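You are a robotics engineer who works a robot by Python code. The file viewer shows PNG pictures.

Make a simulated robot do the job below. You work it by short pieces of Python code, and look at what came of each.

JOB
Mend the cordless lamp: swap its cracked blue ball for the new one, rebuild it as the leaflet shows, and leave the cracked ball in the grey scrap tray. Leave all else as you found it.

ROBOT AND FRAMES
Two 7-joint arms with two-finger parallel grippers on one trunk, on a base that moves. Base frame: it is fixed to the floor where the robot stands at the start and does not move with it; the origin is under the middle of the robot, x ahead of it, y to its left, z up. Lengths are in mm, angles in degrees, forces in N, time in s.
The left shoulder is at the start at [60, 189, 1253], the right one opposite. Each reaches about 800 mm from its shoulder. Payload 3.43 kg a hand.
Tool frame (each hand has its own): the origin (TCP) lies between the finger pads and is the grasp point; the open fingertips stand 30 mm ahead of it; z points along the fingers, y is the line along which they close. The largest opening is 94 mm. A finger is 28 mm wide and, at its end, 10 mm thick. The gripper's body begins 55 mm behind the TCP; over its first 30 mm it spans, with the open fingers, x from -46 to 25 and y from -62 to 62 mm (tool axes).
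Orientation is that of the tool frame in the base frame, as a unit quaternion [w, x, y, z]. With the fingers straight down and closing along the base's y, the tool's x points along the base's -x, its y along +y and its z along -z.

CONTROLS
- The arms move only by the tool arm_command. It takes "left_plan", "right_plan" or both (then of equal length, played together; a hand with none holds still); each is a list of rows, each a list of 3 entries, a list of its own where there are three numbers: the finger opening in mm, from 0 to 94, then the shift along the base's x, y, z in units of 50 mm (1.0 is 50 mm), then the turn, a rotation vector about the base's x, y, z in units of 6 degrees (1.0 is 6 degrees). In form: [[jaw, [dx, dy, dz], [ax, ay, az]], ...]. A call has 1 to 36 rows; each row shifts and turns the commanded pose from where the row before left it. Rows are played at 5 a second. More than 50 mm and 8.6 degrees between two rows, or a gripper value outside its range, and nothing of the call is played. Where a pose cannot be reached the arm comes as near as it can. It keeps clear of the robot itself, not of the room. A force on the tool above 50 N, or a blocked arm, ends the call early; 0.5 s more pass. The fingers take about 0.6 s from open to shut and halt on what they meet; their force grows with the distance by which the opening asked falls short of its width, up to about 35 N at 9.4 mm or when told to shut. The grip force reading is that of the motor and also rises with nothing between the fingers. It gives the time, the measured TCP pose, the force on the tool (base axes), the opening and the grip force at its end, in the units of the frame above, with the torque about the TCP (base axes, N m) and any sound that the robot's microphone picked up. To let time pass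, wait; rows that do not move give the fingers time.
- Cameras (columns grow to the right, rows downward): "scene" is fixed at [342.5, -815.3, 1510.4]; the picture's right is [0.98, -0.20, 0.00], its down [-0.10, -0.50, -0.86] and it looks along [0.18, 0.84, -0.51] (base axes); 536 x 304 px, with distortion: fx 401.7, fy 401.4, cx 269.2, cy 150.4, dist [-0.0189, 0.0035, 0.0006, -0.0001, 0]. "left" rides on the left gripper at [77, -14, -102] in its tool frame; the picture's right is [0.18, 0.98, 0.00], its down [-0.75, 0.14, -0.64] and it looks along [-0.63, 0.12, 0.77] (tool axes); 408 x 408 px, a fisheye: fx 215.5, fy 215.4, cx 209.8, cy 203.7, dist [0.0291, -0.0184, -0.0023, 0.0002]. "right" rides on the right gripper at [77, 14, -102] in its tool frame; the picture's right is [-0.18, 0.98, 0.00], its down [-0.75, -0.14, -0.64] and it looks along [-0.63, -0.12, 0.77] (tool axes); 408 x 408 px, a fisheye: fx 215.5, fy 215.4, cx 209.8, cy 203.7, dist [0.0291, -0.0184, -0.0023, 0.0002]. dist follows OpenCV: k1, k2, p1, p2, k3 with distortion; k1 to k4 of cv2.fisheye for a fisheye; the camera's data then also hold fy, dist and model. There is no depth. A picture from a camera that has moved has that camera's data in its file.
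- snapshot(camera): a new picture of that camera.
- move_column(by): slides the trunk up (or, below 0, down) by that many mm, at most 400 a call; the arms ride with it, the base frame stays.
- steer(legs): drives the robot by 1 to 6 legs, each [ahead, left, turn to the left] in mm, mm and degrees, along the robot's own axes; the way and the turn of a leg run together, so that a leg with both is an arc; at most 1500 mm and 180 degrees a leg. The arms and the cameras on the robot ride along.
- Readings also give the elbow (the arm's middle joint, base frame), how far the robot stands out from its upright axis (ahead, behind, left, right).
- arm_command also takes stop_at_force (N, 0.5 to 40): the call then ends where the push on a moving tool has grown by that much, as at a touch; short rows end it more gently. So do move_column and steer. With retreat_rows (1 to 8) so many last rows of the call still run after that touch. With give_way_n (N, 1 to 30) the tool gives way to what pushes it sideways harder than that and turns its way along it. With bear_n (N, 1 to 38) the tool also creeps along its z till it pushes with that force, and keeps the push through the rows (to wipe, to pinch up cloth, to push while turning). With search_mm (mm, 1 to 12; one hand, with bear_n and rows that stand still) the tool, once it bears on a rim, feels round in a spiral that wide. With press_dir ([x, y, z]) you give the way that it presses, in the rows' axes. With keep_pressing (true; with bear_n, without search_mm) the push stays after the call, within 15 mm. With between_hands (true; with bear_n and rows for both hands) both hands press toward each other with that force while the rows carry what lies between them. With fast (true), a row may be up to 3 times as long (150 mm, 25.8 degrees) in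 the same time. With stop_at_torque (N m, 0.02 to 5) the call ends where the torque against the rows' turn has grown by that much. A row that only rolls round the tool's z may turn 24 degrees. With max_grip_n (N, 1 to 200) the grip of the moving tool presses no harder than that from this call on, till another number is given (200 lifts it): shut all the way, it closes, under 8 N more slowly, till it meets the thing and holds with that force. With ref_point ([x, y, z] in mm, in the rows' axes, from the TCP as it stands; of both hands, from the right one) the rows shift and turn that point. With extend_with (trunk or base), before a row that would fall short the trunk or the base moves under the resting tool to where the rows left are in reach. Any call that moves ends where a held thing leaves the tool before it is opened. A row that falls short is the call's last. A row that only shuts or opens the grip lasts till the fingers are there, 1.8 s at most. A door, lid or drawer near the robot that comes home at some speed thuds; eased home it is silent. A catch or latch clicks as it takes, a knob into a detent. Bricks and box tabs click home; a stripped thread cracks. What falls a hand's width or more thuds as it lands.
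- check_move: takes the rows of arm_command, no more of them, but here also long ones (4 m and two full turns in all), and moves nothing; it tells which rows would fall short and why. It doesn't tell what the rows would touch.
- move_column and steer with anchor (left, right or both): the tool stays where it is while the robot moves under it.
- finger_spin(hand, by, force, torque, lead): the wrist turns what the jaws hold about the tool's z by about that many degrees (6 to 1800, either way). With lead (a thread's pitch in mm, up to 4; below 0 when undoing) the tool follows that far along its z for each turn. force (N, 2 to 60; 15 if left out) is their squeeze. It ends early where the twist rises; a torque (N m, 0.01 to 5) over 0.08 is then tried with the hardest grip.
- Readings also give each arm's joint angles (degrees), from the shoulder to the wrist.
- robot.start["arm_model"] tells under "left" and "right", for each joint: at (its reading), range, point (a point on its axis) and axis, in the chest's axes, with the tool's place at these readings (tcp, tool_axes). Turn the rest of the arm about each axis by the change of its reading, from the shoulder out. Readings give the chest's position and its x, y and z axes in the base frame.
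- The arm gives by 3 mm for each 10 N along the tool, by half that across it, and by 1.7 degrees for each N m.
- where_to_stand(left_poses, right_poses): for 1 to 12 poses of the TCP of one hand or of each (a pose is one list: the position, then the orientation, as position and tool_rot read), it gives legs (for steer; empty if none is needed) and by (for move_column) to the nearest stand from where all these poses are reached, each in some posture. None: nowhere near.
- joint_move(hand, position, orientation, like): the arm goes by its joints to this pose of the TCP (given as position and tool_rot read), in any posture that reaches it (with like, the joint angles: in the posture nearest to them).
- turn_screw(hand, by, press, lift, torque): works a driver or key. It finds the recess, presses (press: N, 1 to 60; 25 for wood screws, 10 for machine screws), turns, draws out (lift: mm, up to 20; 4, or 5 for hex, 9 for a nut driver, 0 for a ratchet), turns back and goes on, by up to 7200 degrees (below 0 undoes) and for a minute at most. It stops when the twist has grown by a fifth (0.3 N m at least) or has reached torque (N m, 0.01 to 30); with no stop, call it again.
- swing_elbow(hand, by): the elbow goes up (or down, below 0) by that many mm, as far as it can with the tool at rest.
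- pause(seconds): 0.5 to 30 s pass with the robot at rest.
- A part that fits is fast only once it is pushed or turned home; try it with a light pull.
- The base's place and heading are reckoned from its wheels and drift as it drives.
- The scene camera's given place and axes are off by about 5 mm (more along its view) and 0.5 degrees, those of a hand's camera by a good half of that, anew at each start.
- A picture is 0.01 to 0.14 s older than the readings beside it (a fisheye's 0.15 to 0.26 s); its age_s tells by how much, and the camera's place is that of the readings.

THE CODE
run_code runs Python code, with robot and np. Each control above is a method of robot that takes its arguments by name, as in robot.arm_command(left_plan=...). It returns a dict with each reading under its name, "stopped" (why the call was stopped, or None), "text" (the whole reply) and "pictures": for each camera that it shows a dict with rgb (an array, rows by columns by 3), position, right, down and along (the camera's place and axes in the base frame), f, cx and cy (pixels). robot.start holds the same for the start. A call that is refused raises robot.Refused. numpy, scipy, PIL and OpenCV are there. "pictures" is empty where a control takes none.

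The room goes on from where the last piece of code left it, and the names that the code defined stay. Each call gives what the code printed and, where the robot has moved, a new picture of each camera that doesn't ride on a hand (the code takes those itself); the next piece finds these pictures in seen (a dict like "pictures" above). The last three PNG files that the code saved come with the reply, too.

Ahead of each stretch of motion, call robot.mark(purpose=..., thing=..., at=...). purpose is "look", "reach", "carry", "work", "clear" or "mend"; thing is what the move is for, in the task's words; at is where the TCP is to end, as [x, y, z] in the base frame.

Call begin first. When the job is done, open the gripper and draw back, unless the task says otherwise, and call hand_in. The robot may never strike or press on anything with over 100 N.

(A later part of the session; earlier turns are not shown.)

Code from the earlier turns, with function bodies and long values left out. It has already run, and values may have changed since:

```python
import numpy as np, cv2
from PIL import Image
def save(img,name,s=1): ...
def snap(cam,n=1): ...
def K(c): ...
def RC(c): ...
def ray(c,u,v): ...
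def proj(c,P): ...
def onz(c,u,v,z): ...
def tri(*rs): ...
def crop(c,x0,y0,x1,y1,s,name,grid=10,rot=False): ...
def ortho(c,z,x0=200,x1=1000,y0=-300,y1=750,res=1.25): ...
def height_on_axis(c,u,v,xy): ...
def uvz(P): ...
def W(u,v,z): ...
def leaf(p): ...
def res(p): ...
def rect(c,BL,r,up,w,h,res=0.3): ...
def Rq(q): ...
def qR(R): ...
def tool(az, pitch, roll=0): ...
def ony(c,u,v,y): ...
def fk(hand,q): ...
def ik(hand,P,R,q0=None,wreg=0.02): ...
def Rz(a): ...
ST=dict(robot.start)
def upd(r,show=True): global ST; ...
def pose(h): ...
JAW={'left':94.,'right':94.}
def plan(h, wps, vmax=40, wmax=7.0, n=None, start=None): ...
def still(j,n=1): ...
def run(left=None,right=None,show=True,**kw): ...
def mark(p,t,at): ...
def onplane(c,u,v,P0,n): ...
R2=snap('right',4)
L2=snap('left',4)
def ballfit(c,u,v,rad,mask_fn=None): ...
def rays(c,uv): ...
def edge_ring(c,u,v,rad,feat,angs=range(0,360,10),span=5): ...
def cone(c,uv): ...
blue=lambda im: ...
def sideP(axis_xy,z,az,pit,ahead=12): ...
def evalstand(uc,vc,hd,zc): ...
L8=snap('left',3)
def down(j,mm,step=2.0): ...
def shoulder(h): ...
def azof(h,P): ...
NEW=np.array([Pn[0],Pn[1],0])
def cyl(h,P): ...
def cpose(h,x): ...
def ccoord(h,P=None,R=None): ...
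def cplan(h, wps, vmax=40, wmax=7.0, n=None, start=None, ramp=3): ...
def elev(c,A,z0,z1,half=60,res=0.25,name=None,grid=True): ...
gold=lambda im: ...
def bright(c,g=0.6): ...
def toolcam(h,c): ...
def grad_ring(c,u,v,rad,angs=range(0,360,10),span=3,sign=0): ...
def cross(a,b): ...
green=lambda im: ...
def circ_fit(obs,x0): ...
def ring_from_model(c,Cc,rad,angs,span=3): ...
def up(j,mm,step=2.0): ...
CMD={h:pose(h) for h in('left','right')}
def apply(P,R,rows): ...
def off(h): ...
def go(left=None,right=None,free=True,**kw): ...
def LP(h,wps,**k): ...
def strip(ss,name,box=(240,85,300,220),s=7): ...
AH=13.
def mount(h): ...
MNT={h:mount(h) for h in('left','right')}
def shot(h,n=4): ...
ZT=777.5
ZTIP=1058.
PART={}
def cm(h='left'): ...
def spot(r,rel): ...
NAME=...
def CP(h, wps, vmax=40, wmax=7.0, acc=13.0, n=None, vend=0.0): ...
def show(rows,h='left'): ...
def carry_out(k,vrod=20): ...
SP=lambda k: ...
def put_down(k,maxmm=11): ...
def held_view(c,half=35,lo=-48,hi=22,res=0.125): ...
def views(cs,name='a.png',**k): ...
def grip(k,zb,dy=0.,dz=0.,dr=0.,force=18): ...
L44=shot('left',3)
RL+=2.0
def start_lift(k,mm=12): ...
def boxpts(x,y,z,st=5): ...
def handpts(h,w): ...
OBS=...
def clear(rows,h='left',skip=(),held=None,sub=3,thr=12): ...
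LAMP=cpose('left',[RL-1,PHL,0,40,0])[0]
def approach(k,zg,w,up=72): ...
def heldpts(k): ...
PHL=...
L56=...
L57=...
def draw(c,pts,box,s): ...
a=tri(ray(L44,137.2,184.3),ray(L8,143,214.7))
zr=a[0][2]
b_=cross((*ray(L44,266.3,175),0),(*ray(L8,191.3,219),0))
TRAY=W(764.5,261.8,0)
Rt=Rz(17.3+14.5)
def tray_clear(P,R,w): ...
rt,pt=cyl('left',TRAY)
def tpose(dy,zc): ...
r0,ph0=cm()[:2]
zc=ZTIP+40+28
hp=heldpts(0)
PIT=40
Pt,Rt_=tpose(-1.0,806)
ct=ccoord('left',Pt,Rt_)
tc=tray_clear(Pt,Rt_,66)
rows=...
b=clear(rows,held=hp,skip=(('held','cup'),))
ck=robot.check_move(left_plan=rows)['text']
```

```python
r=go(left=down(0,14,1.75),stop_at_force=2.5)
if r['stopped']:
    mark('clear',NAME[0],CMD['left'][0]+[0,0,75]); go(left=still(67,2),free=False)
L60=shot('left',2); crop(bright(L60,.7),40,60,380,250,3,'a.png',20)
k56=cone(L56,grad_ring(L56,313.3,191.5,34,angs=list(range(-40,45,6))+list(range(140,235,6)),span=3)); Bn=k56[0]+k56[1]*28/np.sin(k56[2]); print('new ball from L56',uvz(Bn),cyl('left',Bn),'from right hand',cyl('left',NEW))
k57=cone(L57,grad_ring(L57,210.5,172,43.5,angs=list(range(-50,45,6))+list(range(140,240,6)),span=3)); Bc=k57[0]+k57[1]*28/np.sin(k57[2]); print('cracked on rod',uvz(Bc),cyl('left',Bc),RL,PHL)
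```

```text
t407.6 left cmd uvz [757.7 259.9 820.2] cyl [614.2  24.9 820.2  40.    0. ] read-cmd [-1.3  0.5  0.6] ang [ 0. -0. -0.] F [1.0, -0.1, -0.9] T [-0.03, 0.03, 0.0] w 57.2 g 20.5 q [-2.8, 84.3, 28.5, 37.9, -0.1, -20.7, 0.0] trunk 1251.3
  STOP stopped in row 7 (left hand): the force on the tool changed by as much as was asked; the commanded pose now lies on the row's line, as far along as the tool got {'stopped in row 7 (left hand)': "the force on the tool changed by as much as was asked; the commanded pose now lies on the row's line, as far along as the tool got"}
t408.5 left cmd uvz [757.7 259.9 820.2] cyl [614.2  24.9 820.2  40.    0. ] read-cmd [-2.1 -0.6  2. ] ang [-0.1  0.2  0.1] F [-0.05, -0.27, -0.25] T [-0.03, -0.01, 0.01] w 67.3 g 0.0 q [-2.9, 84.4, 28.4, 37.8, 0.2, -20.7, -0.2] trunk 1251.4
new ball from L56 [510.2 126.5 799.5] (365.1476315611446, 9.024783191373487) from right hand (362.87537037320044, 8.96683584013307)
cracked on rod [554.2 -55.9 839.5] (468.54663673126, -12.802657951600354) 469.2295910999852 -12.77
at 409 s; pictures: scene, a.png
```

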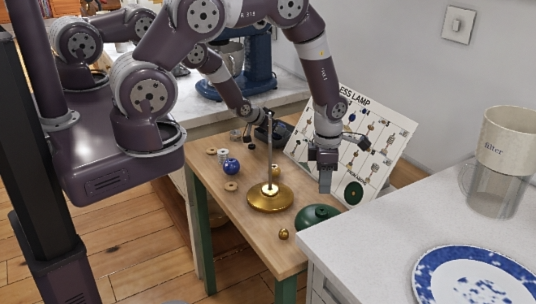

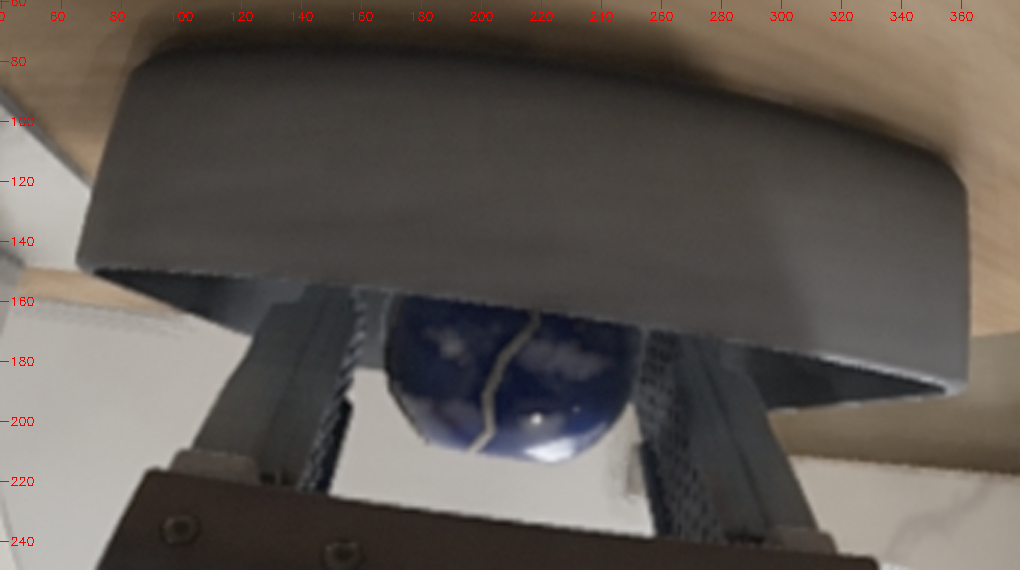

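```python
r0,ph0,z0=cm()[:3]; RN,PN=364.6,9.05
mark('reach',NAME[3],cpose('left',[RN-11,PN,817,40,0])[0])
rows=CP('left',[(r0,ph0,z0+85,40,0,67,30),(RN-11,PN,905,40,0,69,32),(RN-11,PN,817,40,0,69,0,26)],vmax=42); show(rows); b=clear(rows)
go(left=rows); L61=shot('left'); views([L57,L61],half=48)
k=cone(L61,grad_ring(L61,210.5,172,43.5,angs=list(range(-50,45,6))+list(range(140,240,6)),span=5)); P,R=CMD['left']
def rel(Q,c=None):
    P,R=CMD['left'] if c is None else c['cmd']; ph=cyl('left',P)[1]; return (Rz(-ph)@(Q-P)).round(1)
print('new',rel(k[0]+k[1]*28/np.sin(k[2])),'cracked was',rel(Bc,L57))
```

```text
15 (614,24.9,826) (614,24.9,845) (614,24.9,876) (600,24.0,903) (570,22.2,905) (535,20.0,905) (499,17.9,905) (462,15.6,905) (425,13.4,905) (388,11.1,905) (358,9.3,894) (354,9.1,867) (354,9.1,842) (354,9.1,823) (354,9.1,817)
tight: {('finger', 'new'): (6.0, 15), ('finger', 5): (5.0, 14), ('finger', 4): (11.3, 15), ('finger', 'table'): (8.8, 15)}
t411.9 left cmd uvz [498.8 128.3 817. ] cyl [353.6   9.1 817.   40.    0. ] read-cmd [-2.4 -0.6  2.2] ang [ 0.2 -0.1  0.4] F [0.2, 0.5, 0.3] T [0.01, -0.01, -0.02] w 68.9 g 0.0 q [-19.0, 56.3, 69.6, 71.6, 0.6, -67.9, 0.0] trunk 1250.0
new [ 14.4  -0.9 -14.9] cracked was [ 10.3  -0.3 -13.5]
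at 412 s; pictures: scene, a.png
```

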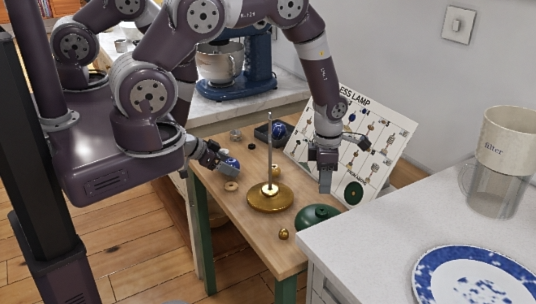

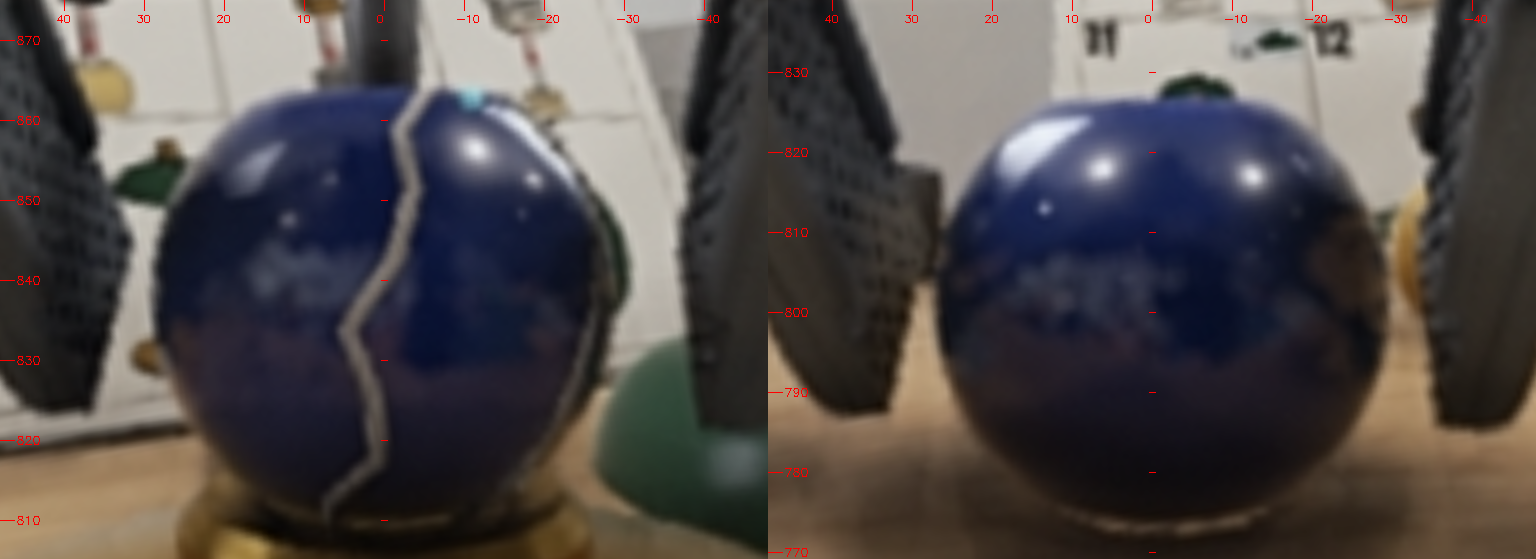

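```python
def real(c):
    # TCP as the two readings give it (TCP reading and camera place)
    return (c['tcp']+c['given']['position']-c['cmd'][1]@MNT[c['h']]['position'])/2 if 'tcp' in c else c['given']['position']-c['cmd'][1]@MNT['left']['position']
_shot=shot
def shot(h,n=4):
    c=_shot(h,n); c['tcp']=pose(h)[0]; c['h']=h; return c
for k in(10,8,7,6,5,4,0): c=PART[k]['rod']; print(k,'cmd r %.1f'%cyl('left',c['cmd'][0])[0],'cam-based r %.1f phi %.2f'%cyl('left',real(c)))
def regrip(k,dy=0.,dz=0.,dr=0.,force=20):
    c=cm(); j=JAW['left']
    rows=CP('left',[(c[0]+dr,c[1]+np.degrees(dy/c[0]),c[2]+dz,40,0,j-3)],n=1) if (dy or dz or dr) else []
    go(left=rows+still(0,3),free=False,max_grip_n=force); PART[k]['again']=shot('left'); PART[k]['dz']=cm()[2]-ZT
PART[3]=dict(zb=813.,rod=PART[0]['rod'],w=57.5)
regrip(3,dy=-0.6,dz=-0.8,dr=2.5)
k=cone(PART[3]['again'],grad_ring(PART[3]['again'],210.5,172,43.5,angs=list(range(30,150,5))[:0]+list(range(-70,-10,5))+list(range(195,255,5))+list(range(25,55,5))+list(range(135,170,5)),span=4)); print('in hand',rel(k[0]+k[1]*28/np.sin(k[2])))
views([PART[0]['rod'],PART[3]['again']],half=45)
def to_rod(k,a,up=70,gap=9):
    r0,ph0,z0=cm()[:3]; zh=1060+gap+PART[k]['dz']; rt_=RL-a
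    mark('carry',NAME[k],cpose('left',[rt_,PHL,PART[k]['zb']+PART[k]['dz'],40,0])[0])
    mid=PHL+min(13,ph0-PHL); f=(mid-PHL)/(ph0-PHL); rm=rt_+(r0-rt_)*(f if (r0<rt_ or f>.8) else f*.6)
    w=[(r0,ph0,z0+up,40,0,0,35)]
    if ph0-PHL>20: w+=[(rm,mid,zh+8,40,0,0,45)]
    else: w+=[(r0,ph0,zh+8,40,0,0,40)]
    w+=[(rt_,PHL,zh+14,40,0,0,10),(rt_,PHL,zh,40,0,0,0,10)]
    return CP('left',w,vmax=42)
OBS.pop('new');OBS.pop('newtop'); PART[3]['zg']=813+PART[3]['dz']
rows=to_rod(3,12.0); show(rows); b=clear(rows,held=heldpts(3))
```

```text
10 cmd r 454.2 cam-based r 455.5 phi -12.93
8 cmd r 454.2 cam-based r 453.4 phi -13.07
7 cmd r 456.2 cam-based r 454.4 phi -13.09
6 cmd r 456.2 cam-based r 455.3 phi -13.01
5 cmd r 456.2 cam-based r 453.8 phi -12.86
4 cmd r 456.2 cam-based r 455.2 phi -13.13
0 cmd r 458.2 cam-based r 456.5 phi -13.03
t413.2 left cmd uvz [501.2 127.4 816.2] cyl [356.1   9.  816.2  40.   -0. ] read-cmd [0.1 0.  1.7] ang [ 0.3 -0.2 -0.1] F [-0.9, -0.88, 2.77] T [-0.03, -0.03, -0.05] w 57.0 g 20.1 q [-19.0, 56.4, 69.2, 71.4, 0.2, -67.2, -0.2] trunk 1250.0
in hand [ 12.1  -0.3 -14.5]
14 (356,9.0,822) (356,9.0,841) (357,8.8,872) (360,8.0,910) (367,6.6,949) (374,5.1,988) (381,3.6,1028) (388,2.1,1067) (399,-0.3,1103) (419,-4.6,1118) (439,-8.8,1120) (451,-11.4,1121) (457,-12.8,1114) (457,-12.8,1108)
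tight: {('finger', 5): (11.6, 1), ('finger', 'table'): (10.1, 1), ('held', 'table'): (2.1, 1)}
at 413 s; pictures: scene, a.png
```

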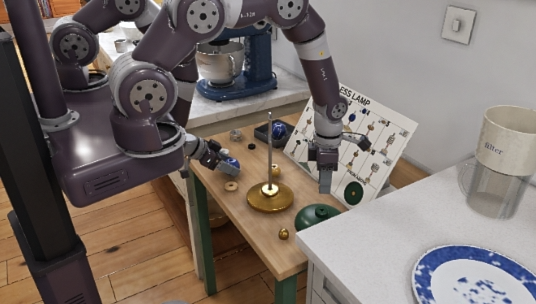

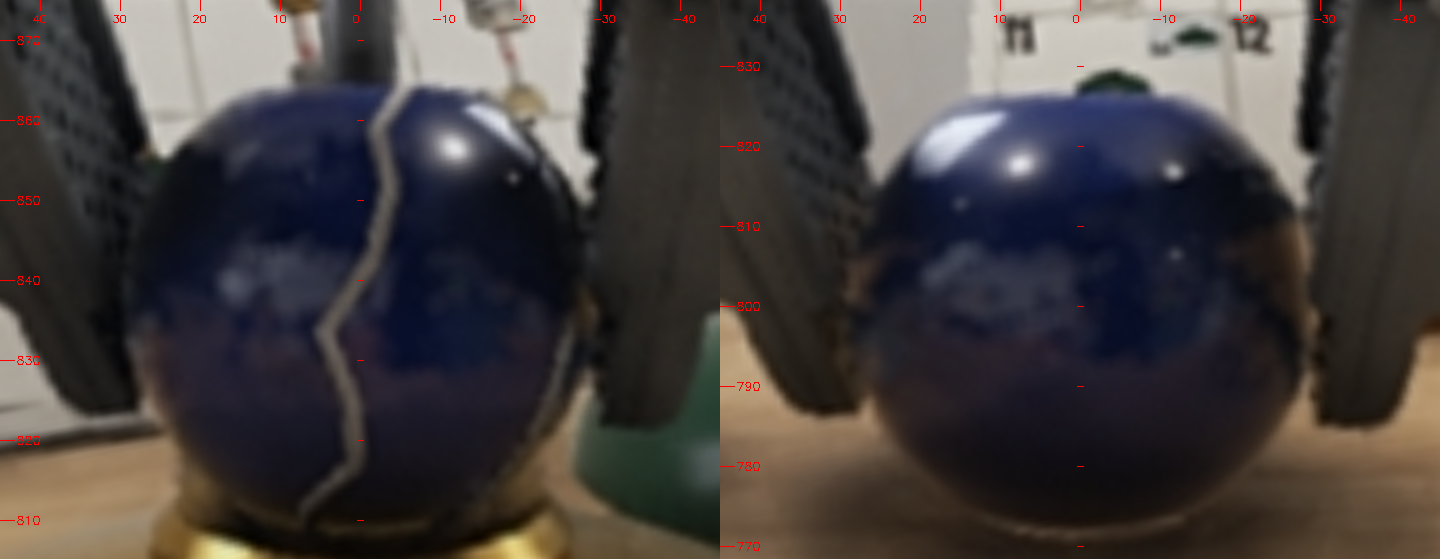

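```python
rows=to_rod(3,12.5); go(left=rows)
def rod_lat(c,z0=1015,z1=1042):
    P,R=c['cmd']; d=R[:,2].copy(); d[2]=0; d/=np.linalg.norm(d); im=elev(c,P+AH*d,z0,z1,12,0.1,grid=False).astype(float).mean(2)
    pr=np.median(im,0); bg=np.linspace(pr[:25].mean(),pr[-25:].mean(),len(pr)); dk=bg-pr; th=dk.max()*.33; idx=np.where(dk>th)[0]
    return round(12-0.1*(idx[0]+idx[-1])/2,2),round(0.1*(idx[-1]-idx[0]),1)
def hover_report(k):
    c=shot('left',5); S=snap('scene',8); PART[k]['hover']=c; PART[k]['hoverS']=S
    print('rod lateral,width',rod_lat(c),'real r,phi',np.round(cyl('left',real(c)),2),'z',real(c)[2].round(1))
    a=held_view(c,45,-95,22,0.125); b=elev(S,LAMP,CMD['left'][0][2]-95,CMD['left'][0][2]+22,55,0.125)
    n=min(len(a),len(b)); Image.fromarray(np.hstack([a[:n],b[:n]])).save('a.png'); return c
c=hover_report(3)
```

```text
t416.5 left cmd uvz [ 544.1  -49.8 1107.7] cyl [ 456.7  -12.8 1107.7   40.     0. ] read-cmd [ 0.  -1.   0.1] ang [ 0.2 -0.   0.2] F [-0.5, -0.4, -1.4] T [-0.02, 0.02, -0.02] w 57.0 g 19.7 q [-41.1, 6.6, 45.4, 106.3, 1.5, -28.4, -1.0] trunk 1250.0
rod lateral,width (np.float64(2.35), np.float64(12.3)) real r,phi [456.62 -12.99] z 1107.1
at 416 s; pictures: scene, a.png
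```

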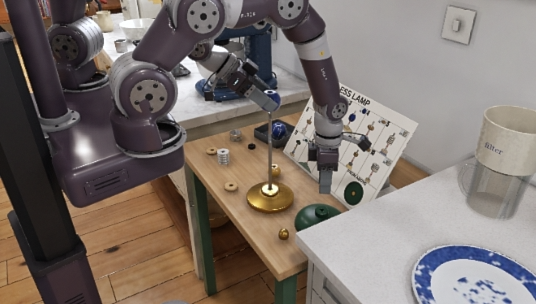

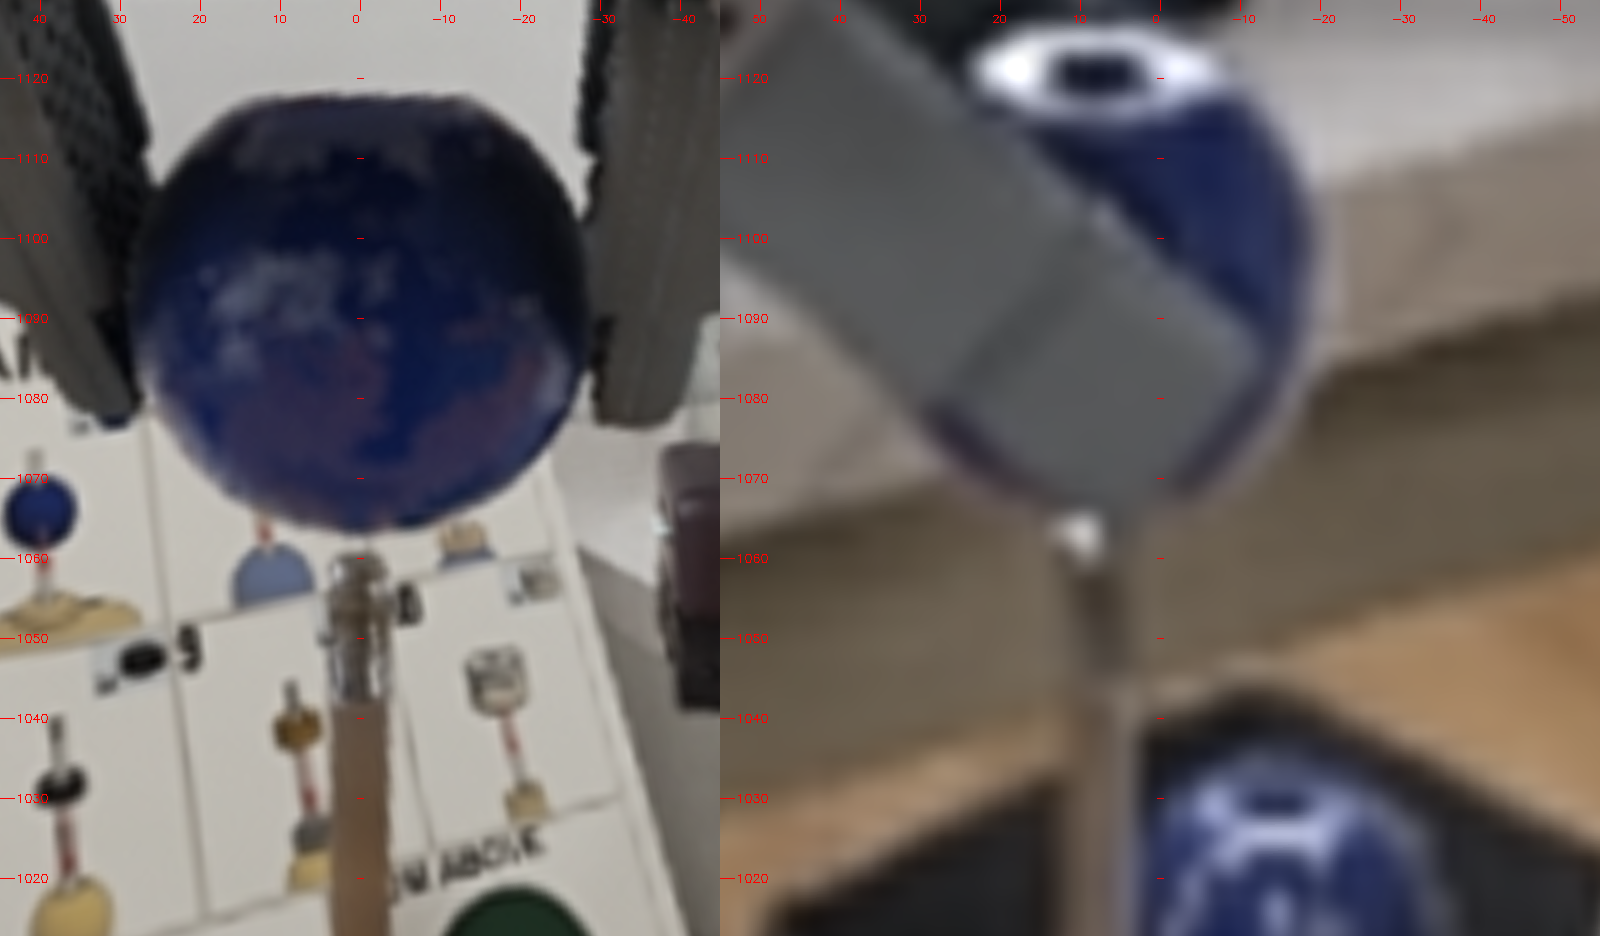

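```python
def slide(z1,step=5.,force=4.,dy=0.,dr=0.):
    c=cm(); rows=[]
    if dy or dr: rows=CP('left',[(c[0]+dr,c[1]+np.degrees(dy/c[0]),c[2]-1,40,0,0)],n=1); go(left=rows); c=cm()
    n=min(36,int(np.ceil((c[2]-z1)/step))); return go(left=[[0,[0,0,(z1-c[2])/n/50],[0,0,0]] for _ in range(n)],stop_at_force=force,free=False)
r=slide(1010)
L62=shot('left',3); S62=snap('scene',4); views([PART[3]['again'],L62],half=45); strip((PART[3]['hoverS'],S62),'b.png',(240,80,300,220),7)
```

```text
t420.9 left cmd uvz [ 544.1  -49.8 1010. ] cyl [ 456.7  -12.8 1010.    40.     0. ] read-cmd [-1.  -1.1  1.3] ang [ 0.2 -0.2  0.2] F [0.0, 0.6, -1.6] T [0.0, 0.02, -0.03] w 57.0 g 20.2 q [-41.2, 22.2, 52.8, 96.5, 1.1, -41.8, -0.5] trunk 1250.0
at 421 s; pictures: scene, a.png, b.png
```

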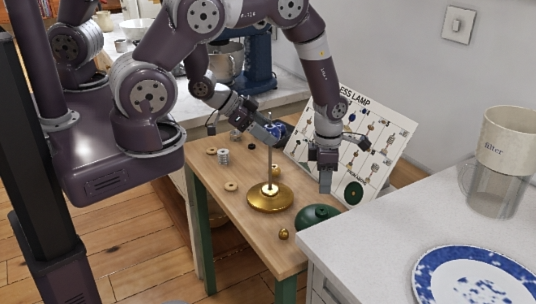

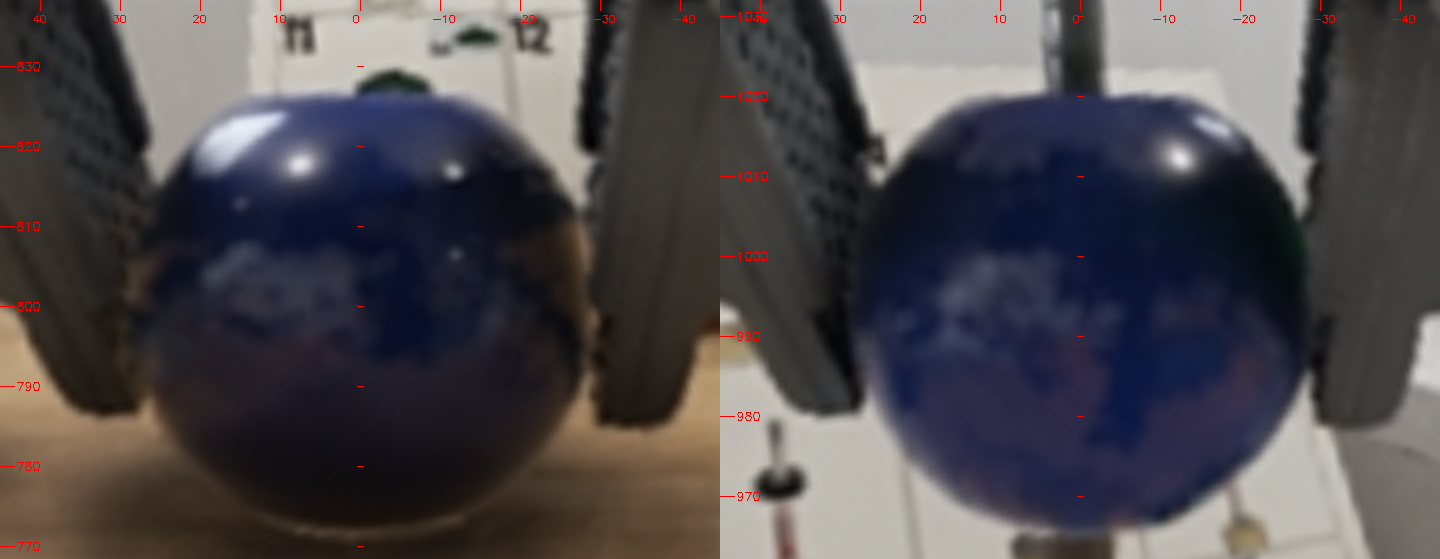

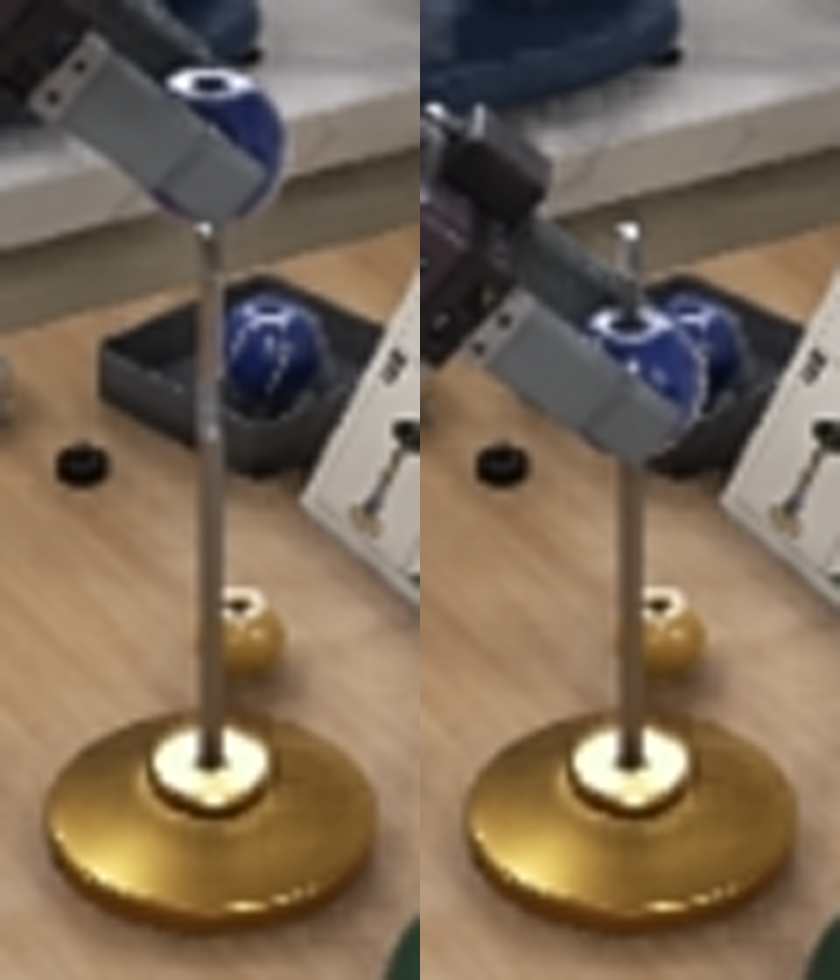

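```python
def seat(k,zseat,phi=None,r=None,force=2.5,open_=True):
    c=cm()
    if c[2]>zseat+10: go(left=CP('left',[(r or c[0],phi or c[1],c[2]-min(25,(c[2]-zseat-6)/2),40,0,0,0),(r or c[0],phi or c[1],zseat+6,40,0,0)],vmax=14,acc=8),free=False)
    rr_=go(left=down(0,12,1.7),stop_at_force=force)
    PART[k]['seated']=shot('left',3)
    if not rr_['stopped']: print('NO TOUCH'); return False
    print('seat z',cm()[2].round(1),'expected',zseat)
    if abs(cm()[2]-zseat)>3: print('UNEXPECTED HEIGHT'); return False
    if open_:
        mark('clear',NAME[k],cpose('left',[RL-75,PHL,cm()[2]+25,40,0])[0])
        go(left=still(min(80,PART[k]['w']+16),2),free=False); PART[k]['done']=shot('left',3)
    return True
ok=seat(3,854,phi=-12.72)
views([PART[0]['rod'],PART[3].get('done',PART[3]['seated'])],half=45)
```

```text
t423.7 left cmd uvz [544.3 -49.4 860. ] cyl [456.7 -12.7 860.   40.    0. ] read-cmd [-0.5 -0.6  1.5] ang [ 0.1 -0.3 -0. ] F [-0.1, -2.7, -0.7] T [-0.05, -0.01, -0.02] w 57.0 g 19.5 q [-40.7, 52.9, 55.2, 72.9, 0.2, -51.4, -0.2] trunk 1251.3
t425.3 left cmd uvz [544.3 -49.4 855.3] cyl [456.7 -12.7 855.3  40.    0. ] read-cmd [-1.1 -1.2  0.6] ang [ 0.2 -0.   0.1] F [-0.4, 0.7, 0.7] T [-0.01, -0.02, 0.01] w 57.0 g 20.0 q [-40.8, 54.2, 54.9, 71.9, 0.6, -51.2, -0.3] trunk 1251.3
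  STOP stopped in row 6 (left hand): the force on the tool changed by as much as was asked; the commanded pose now lies on the row's line, as far along as the tool got {'stopped in row 6 (left hand)': "the force on the tool changed by as much as was asked; the commanded pose now lies on the row's line, as far along as the tool got"}
seat z 855.3 expected 854
t426.1 left cmd uvz [544.3 -49.4 855.3] cyl [456.7 -12.7 855.3  40.    0. ] read-cmd [-1.5 -1.3  0.6] ang [ 0.2 -0.1  0.3] F [0.05, 0.04, -0.23] T [-0.02, 0.0, -0.02] w 73.5 g 0.0 q [-40.9, 54.1, 54.9, 72.0, 0.7, -51.1, -0.3] trunk 1251.3
at 426 s; pictures: scene, a.png
```

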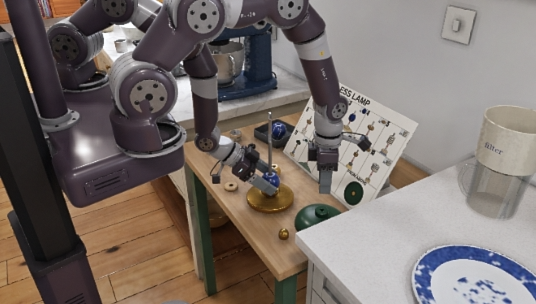

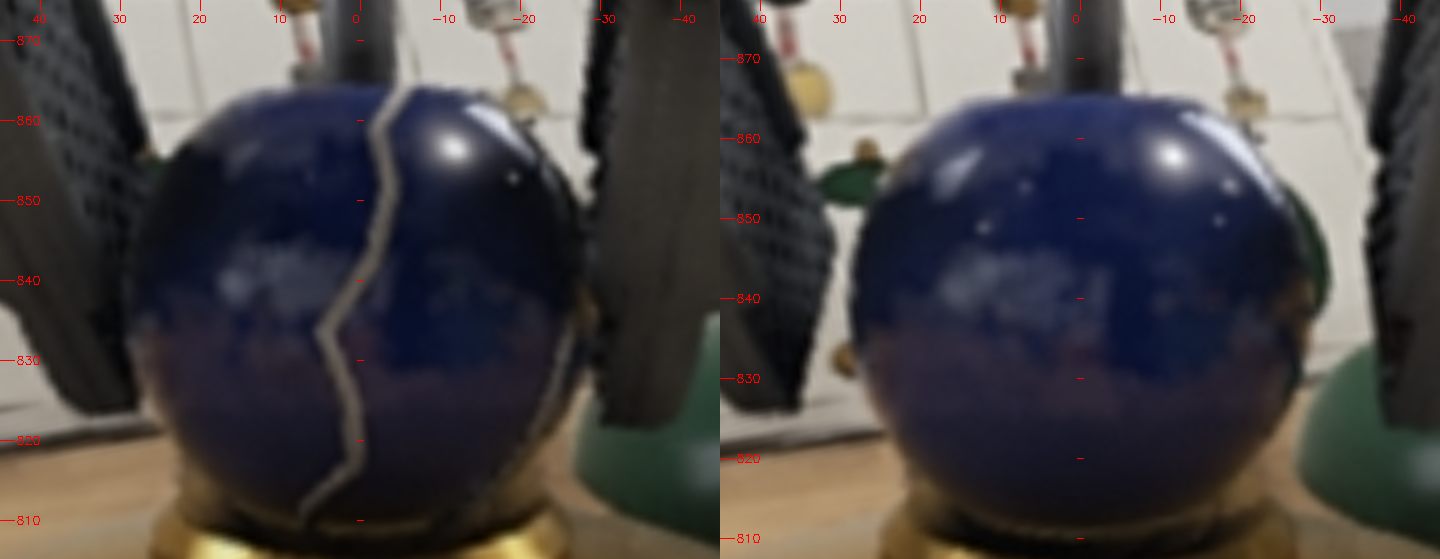

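```python
OBS['ball']=(LAMP,28,815,852); OBS['balltop']=(LAMP,20,852,865)
def fetch(k,dz=0.7):
    r0,ph0,z0=cm()[:3]; t=ccoord('left',*PART[k]['table']); j=PART[k]['w']+15; zs=max(z0+24,882); rb=RL-80
    mark('reach',NAME[k],PART[k]['table'][0])
    w=[(rb,ph0,zs,40,0,JAW['left'],26,24)]
    if t[0]>rb+10: w+=[(rb+10,PHL+min(11,(t[1]-PHL)*.7),zs-(zs-t[2]-85)*.3,40,0,j,25)]
    w+=[(t[0],t[1],t[2]+75,40,0,j,30),(t[0],t[1],t[2]+dz,40,0,j,0,24)]
    rows=CP('left',w,vmax=42); show(rows); b=clear(rows)
    if min(v[0] for q,v in b.items() if q[1]!='table')<2.5: print('TOO TIGHT'); return False
    go(left=rows); c=shot('left'); PART[k]['back']=c; views([PART[k]['rod'],PART[k]['free'],c]); return True
fetch(4)
```

```text
10 (451,-12.7,857) (435,-12.7,864) (414,-12.7,872) (390,-11.9,880) (368,-9.0,884) (346,-5.2,880) (339,-3.9,857) (339,-3.9,834) (339,-3.9,817) (339,-3.9,811)
tight: {('finger', 4): (6.6, 9), ('finger', 'ball'): (8.7, 2), ('finger', 'table'): (3.2, 10)}
t428.5 left cmd uvz [464.9  56.5 811.3] cyl [339.   -3.9 811.3  40.   -0. ] read-cmd [-2.1 -1.4  1.5] ang [-0.1 -0.2 -0. ] F [-0.3, 0.4, -0.5] T [0.01, -0.02, 0.01] w 55.8 g 0.1 q [-32.1, 59.1, 68.0, 73.7, 0.2, -71.2, 0.2] trunk 1251.0
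at 429 s; pictures: scene, a.png
```

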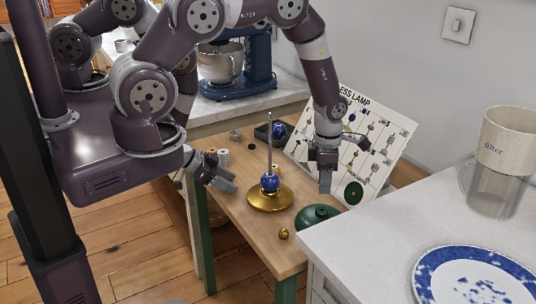

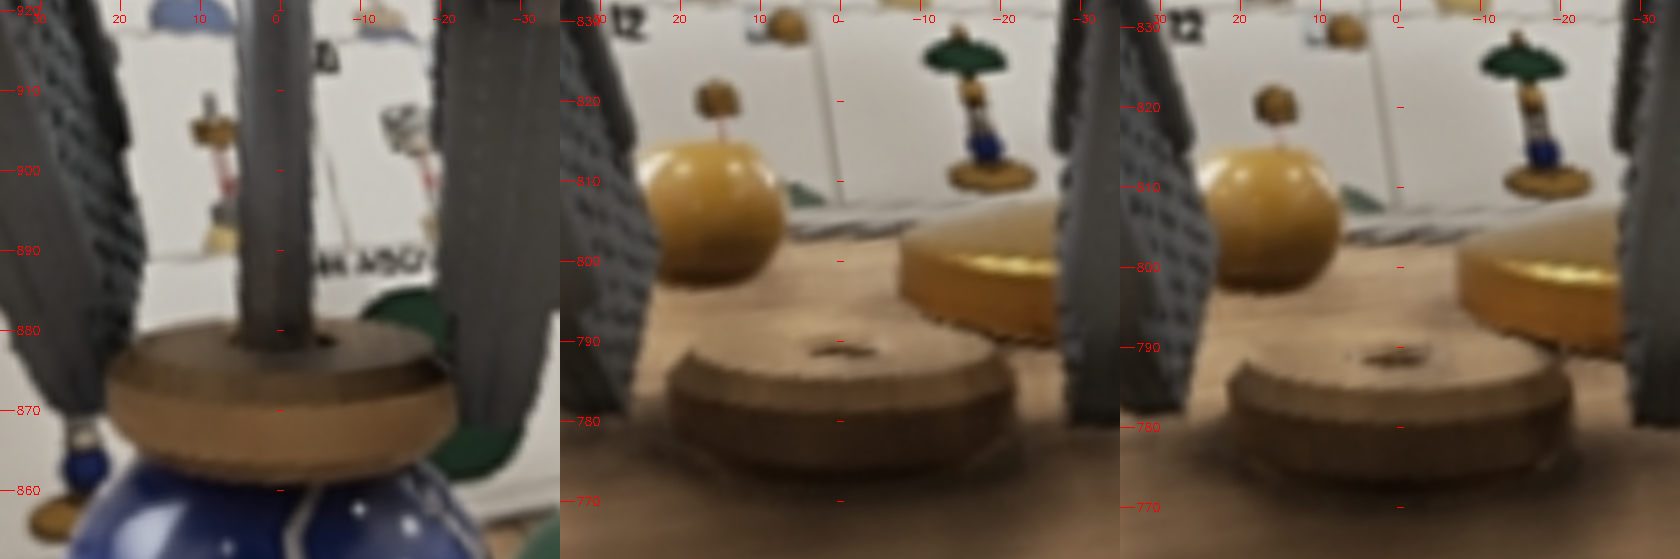

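```python
regrip(4,dy=0.3,dz=-0.8,dr=0.5,force=22); OBS.pop(4)
rows=to_rod(4,13.0); show(rows); b=clear(rows,held=heldpts(4))
if min(v[0] for q,v in b.items() if q[1]!='table')>3 and ST['left_grip_width']>38:
    go(left=rows); c=hover_report(4); views([PART[4]['rod'],PART[4]['again'],c],'b.png')
```

```text
t429.8 left cmd uvz [465.5  56.6 810.5] cyl [339.5  -3.8 810.5  40.    0. ] read-cmd [-2.2 -0.8  1. ] ang [-0.  -0.1 -0.2] F [-0.19, -0.01, 0.61] T [-0.02, -0.03, -0.01] w 41.0 g 20.0 q [-31.8, 59.2, 67.8, 73.6, 0.0, -70.8, 0.0] trunk 1251.0
14 (340,-3.8,817) (340,-3.8,836) (340,-3.8,867) (340,-3.8,906) (340,-3.8,947) (340,-3.8,988) (340,-3.8,1030) (340,-3.9,1071) (355,-5.1,1107) (392,-7.8,1113) (424,-10.3,1114) (446,-12.0,1115) (456,-12.8,1108) (456,-12.8,1102)
tight: {('finger', 'table'): (4.5, 1), ('held', 'table'): (2.6, 1)}
t433.0 left cmd uvz [ 543.7  -49.5 1102. ] cyl [ 456.2  -12.8 1102.    40.     0. ] read-cmd [-1.4 -0.2  0.9] ang [0.3 0.1 0.2] F [-0.8, -1.0, 0.0] T [0.01, 0.0, 0.01] w 41.0 g 19.7 q [-40.9, 10.4, 40.7, 109.7, 1.1, -30.9, -0.8] trunk 1251.0
rod lateral,width (np.float64(1.6), np.float64(13.0)) real r,phi [454.57 -12.89] z 1102.5
at 433 s; pictures: scene, a.png, b.png
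```

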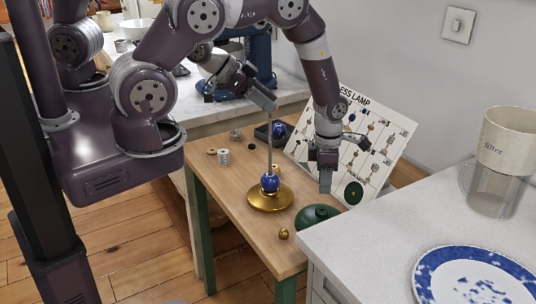

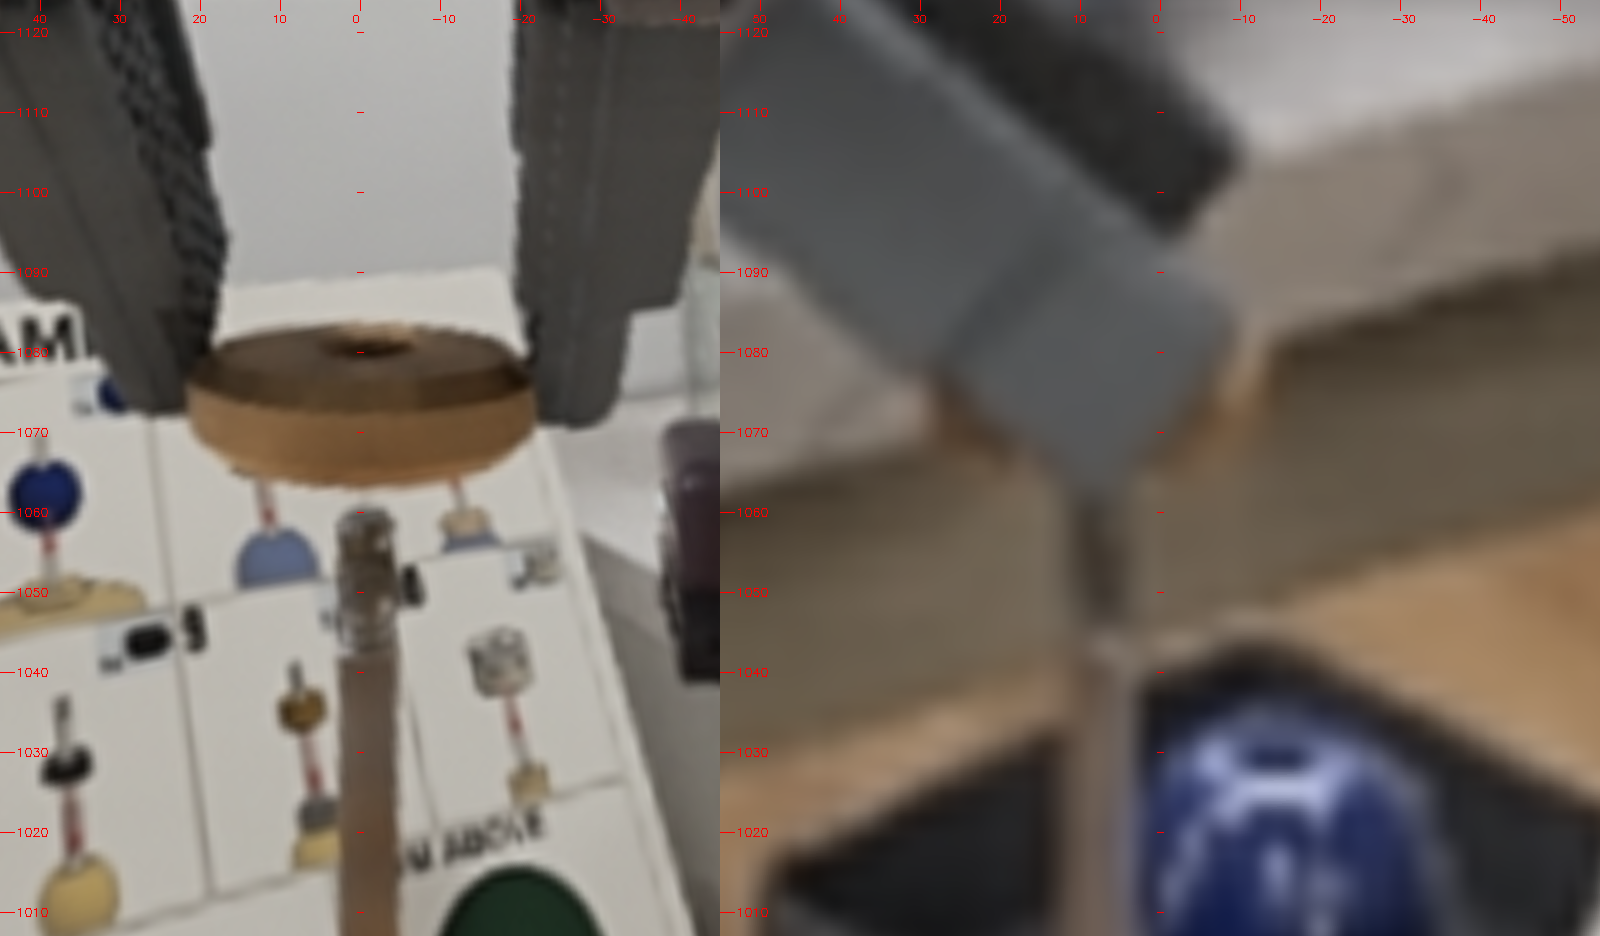

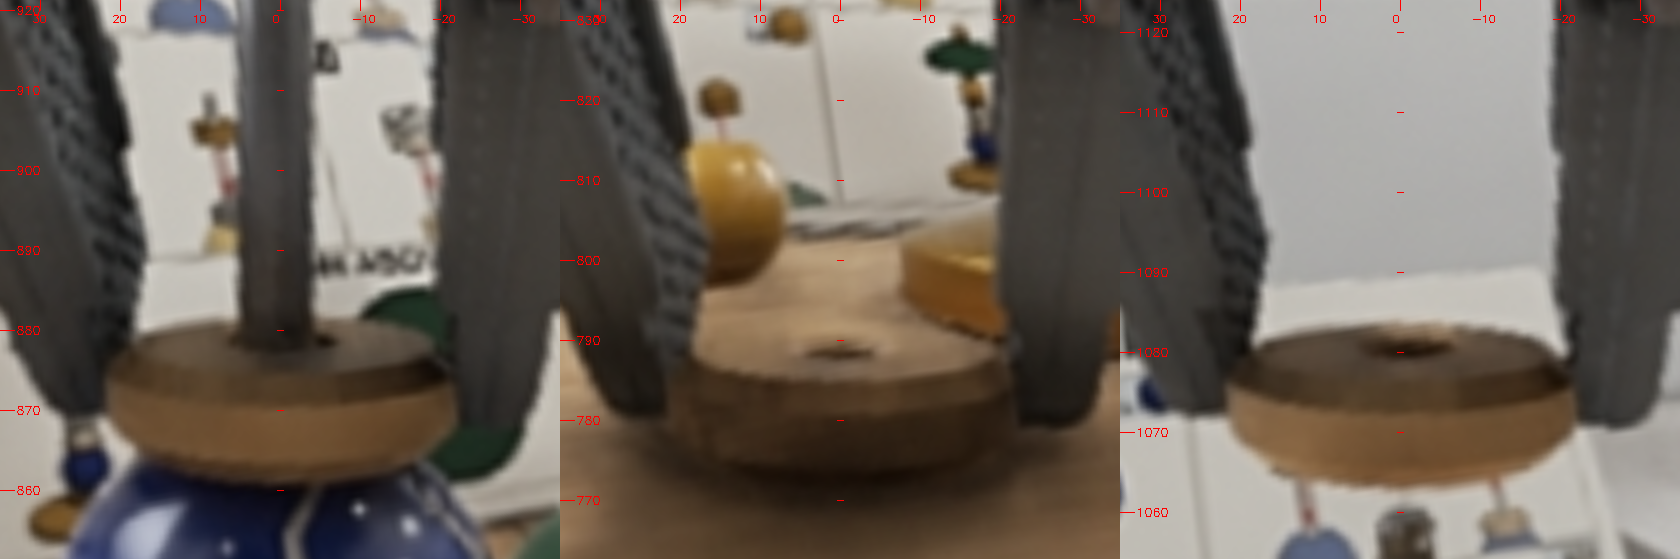

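```python
r=slide(1008)
if not r['stopped'] and seat(4,900.3,phi=-12.76):
    views([PART[4]['rod'],PART[4]['done']],'b.png')
    OBS['stack']=(LAMP,21.5,864,878); fetch(5)
```

```text
t437.2 left cmd uvz [ 543.7  -49.5 1008. ] cyl [ 456.2  -12.8 1008.    40.     0. ] read-cmd [-1.6 -1.5  1.9] ang [0.3 0.1 0.2] F [-0.5, -0.4, 0.5] T [0.01, 0.03, 0.0] w 41.0 g 19.5 q [-41.2, 25.6, 47.7, 100.1, 1.1, -43.4, -0.6] trunk 1251.0
t439.5 left cmd uvz [543.7 -49.4 906.3] cyl [456.2 -12.8 906.3  40.    0. ] read-cmd [-2.  -1.9  0.2] ang [0.3 0.1 0.2] F [-1.1, 0.7, -0.5] T [0.01, 0.02, -0.01] w 41.0 g 19.6 q [-41.1, 45.2, 50.7, 84.9, 1.0, -50.8, -0.4] trunk 1251.0
t441.5 left cmd uvz [543.7 -49.4 899.1] cyl [456.2 -12.8 899.1  40.    0. ] read-cmd [-0.4 -1.   0.7] ang [0.3 0.1 0.2] F [0.8, 0.7, 0.0] T [0.03, 0.02, -0.01] w 41.0 g 19.4 q [-41.0, 46.9, 50.8, 83.6, 0.8, -51.3, -0.3] trunk 1251.0
  STOP stopped in row 7 (left hand): the force on the tool changed by as much as was asked; the commanded pose now lies on the row's line, as far along as the tool got {'stopped in row 7 (left hand)': "the force on the tool changed by as much as was asked; the commanded pose now lies on the row's line, as far along as the tool got"}
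seat z 899.1 expected 900.3
t442.2 left cmd uvz [543.7 -49.4 899.1] cyl [456.2 -12.8 899.1  40.    0. ] read-cmd [-1.6 -0.8 -0.4] ang [ 0.2 -0.3  0.1] F [0.09, -0.03, -0.03] T [0.0, 0.0, 0.01] w 57.2 g 0.1 q [-41.1, 47.0, 51.1, 83.6, 0.9, -52.1, -0.4] trunk 1251.0
13 (450,-12.8,901) (432,-12.8,908) (410,-12.7,916) (388,-10.3,920) (382,-5.4,915) (376,0.7,909) (371,7.0,902) (365,13.3,895) (359,18.9,887) (357,21.3,862) (357,21.3,838) (357,21.3,819) (357,21.3,813)
tight: {('finger', 6): (9.0, 13), ('finger', 5): (7.9, 11), ('finger', 'balltop'): (9.2, 1), ('finger', 'stack'): (6.7, 1), ('finger', 'table'): (4.5, 13)}
t445.2 left cmd uvz [505.  204.  812.7] cyl [357.   21.3 812.7  40.   -0. ] read-cmd [-1.5 -0.8  0.4] ang [ 0.1 -0.3  0.2] F [-0.2, -0.5, 0.6] T [-0.01, 0.0, 0.01] w 57.2 g 0.2 q [-6.3, 61.4, 61.8, 76.1, -0.2, -69.7, 0.1] trunk 1251.2
at 445 s; pictures: scene, b.png, a.png
```

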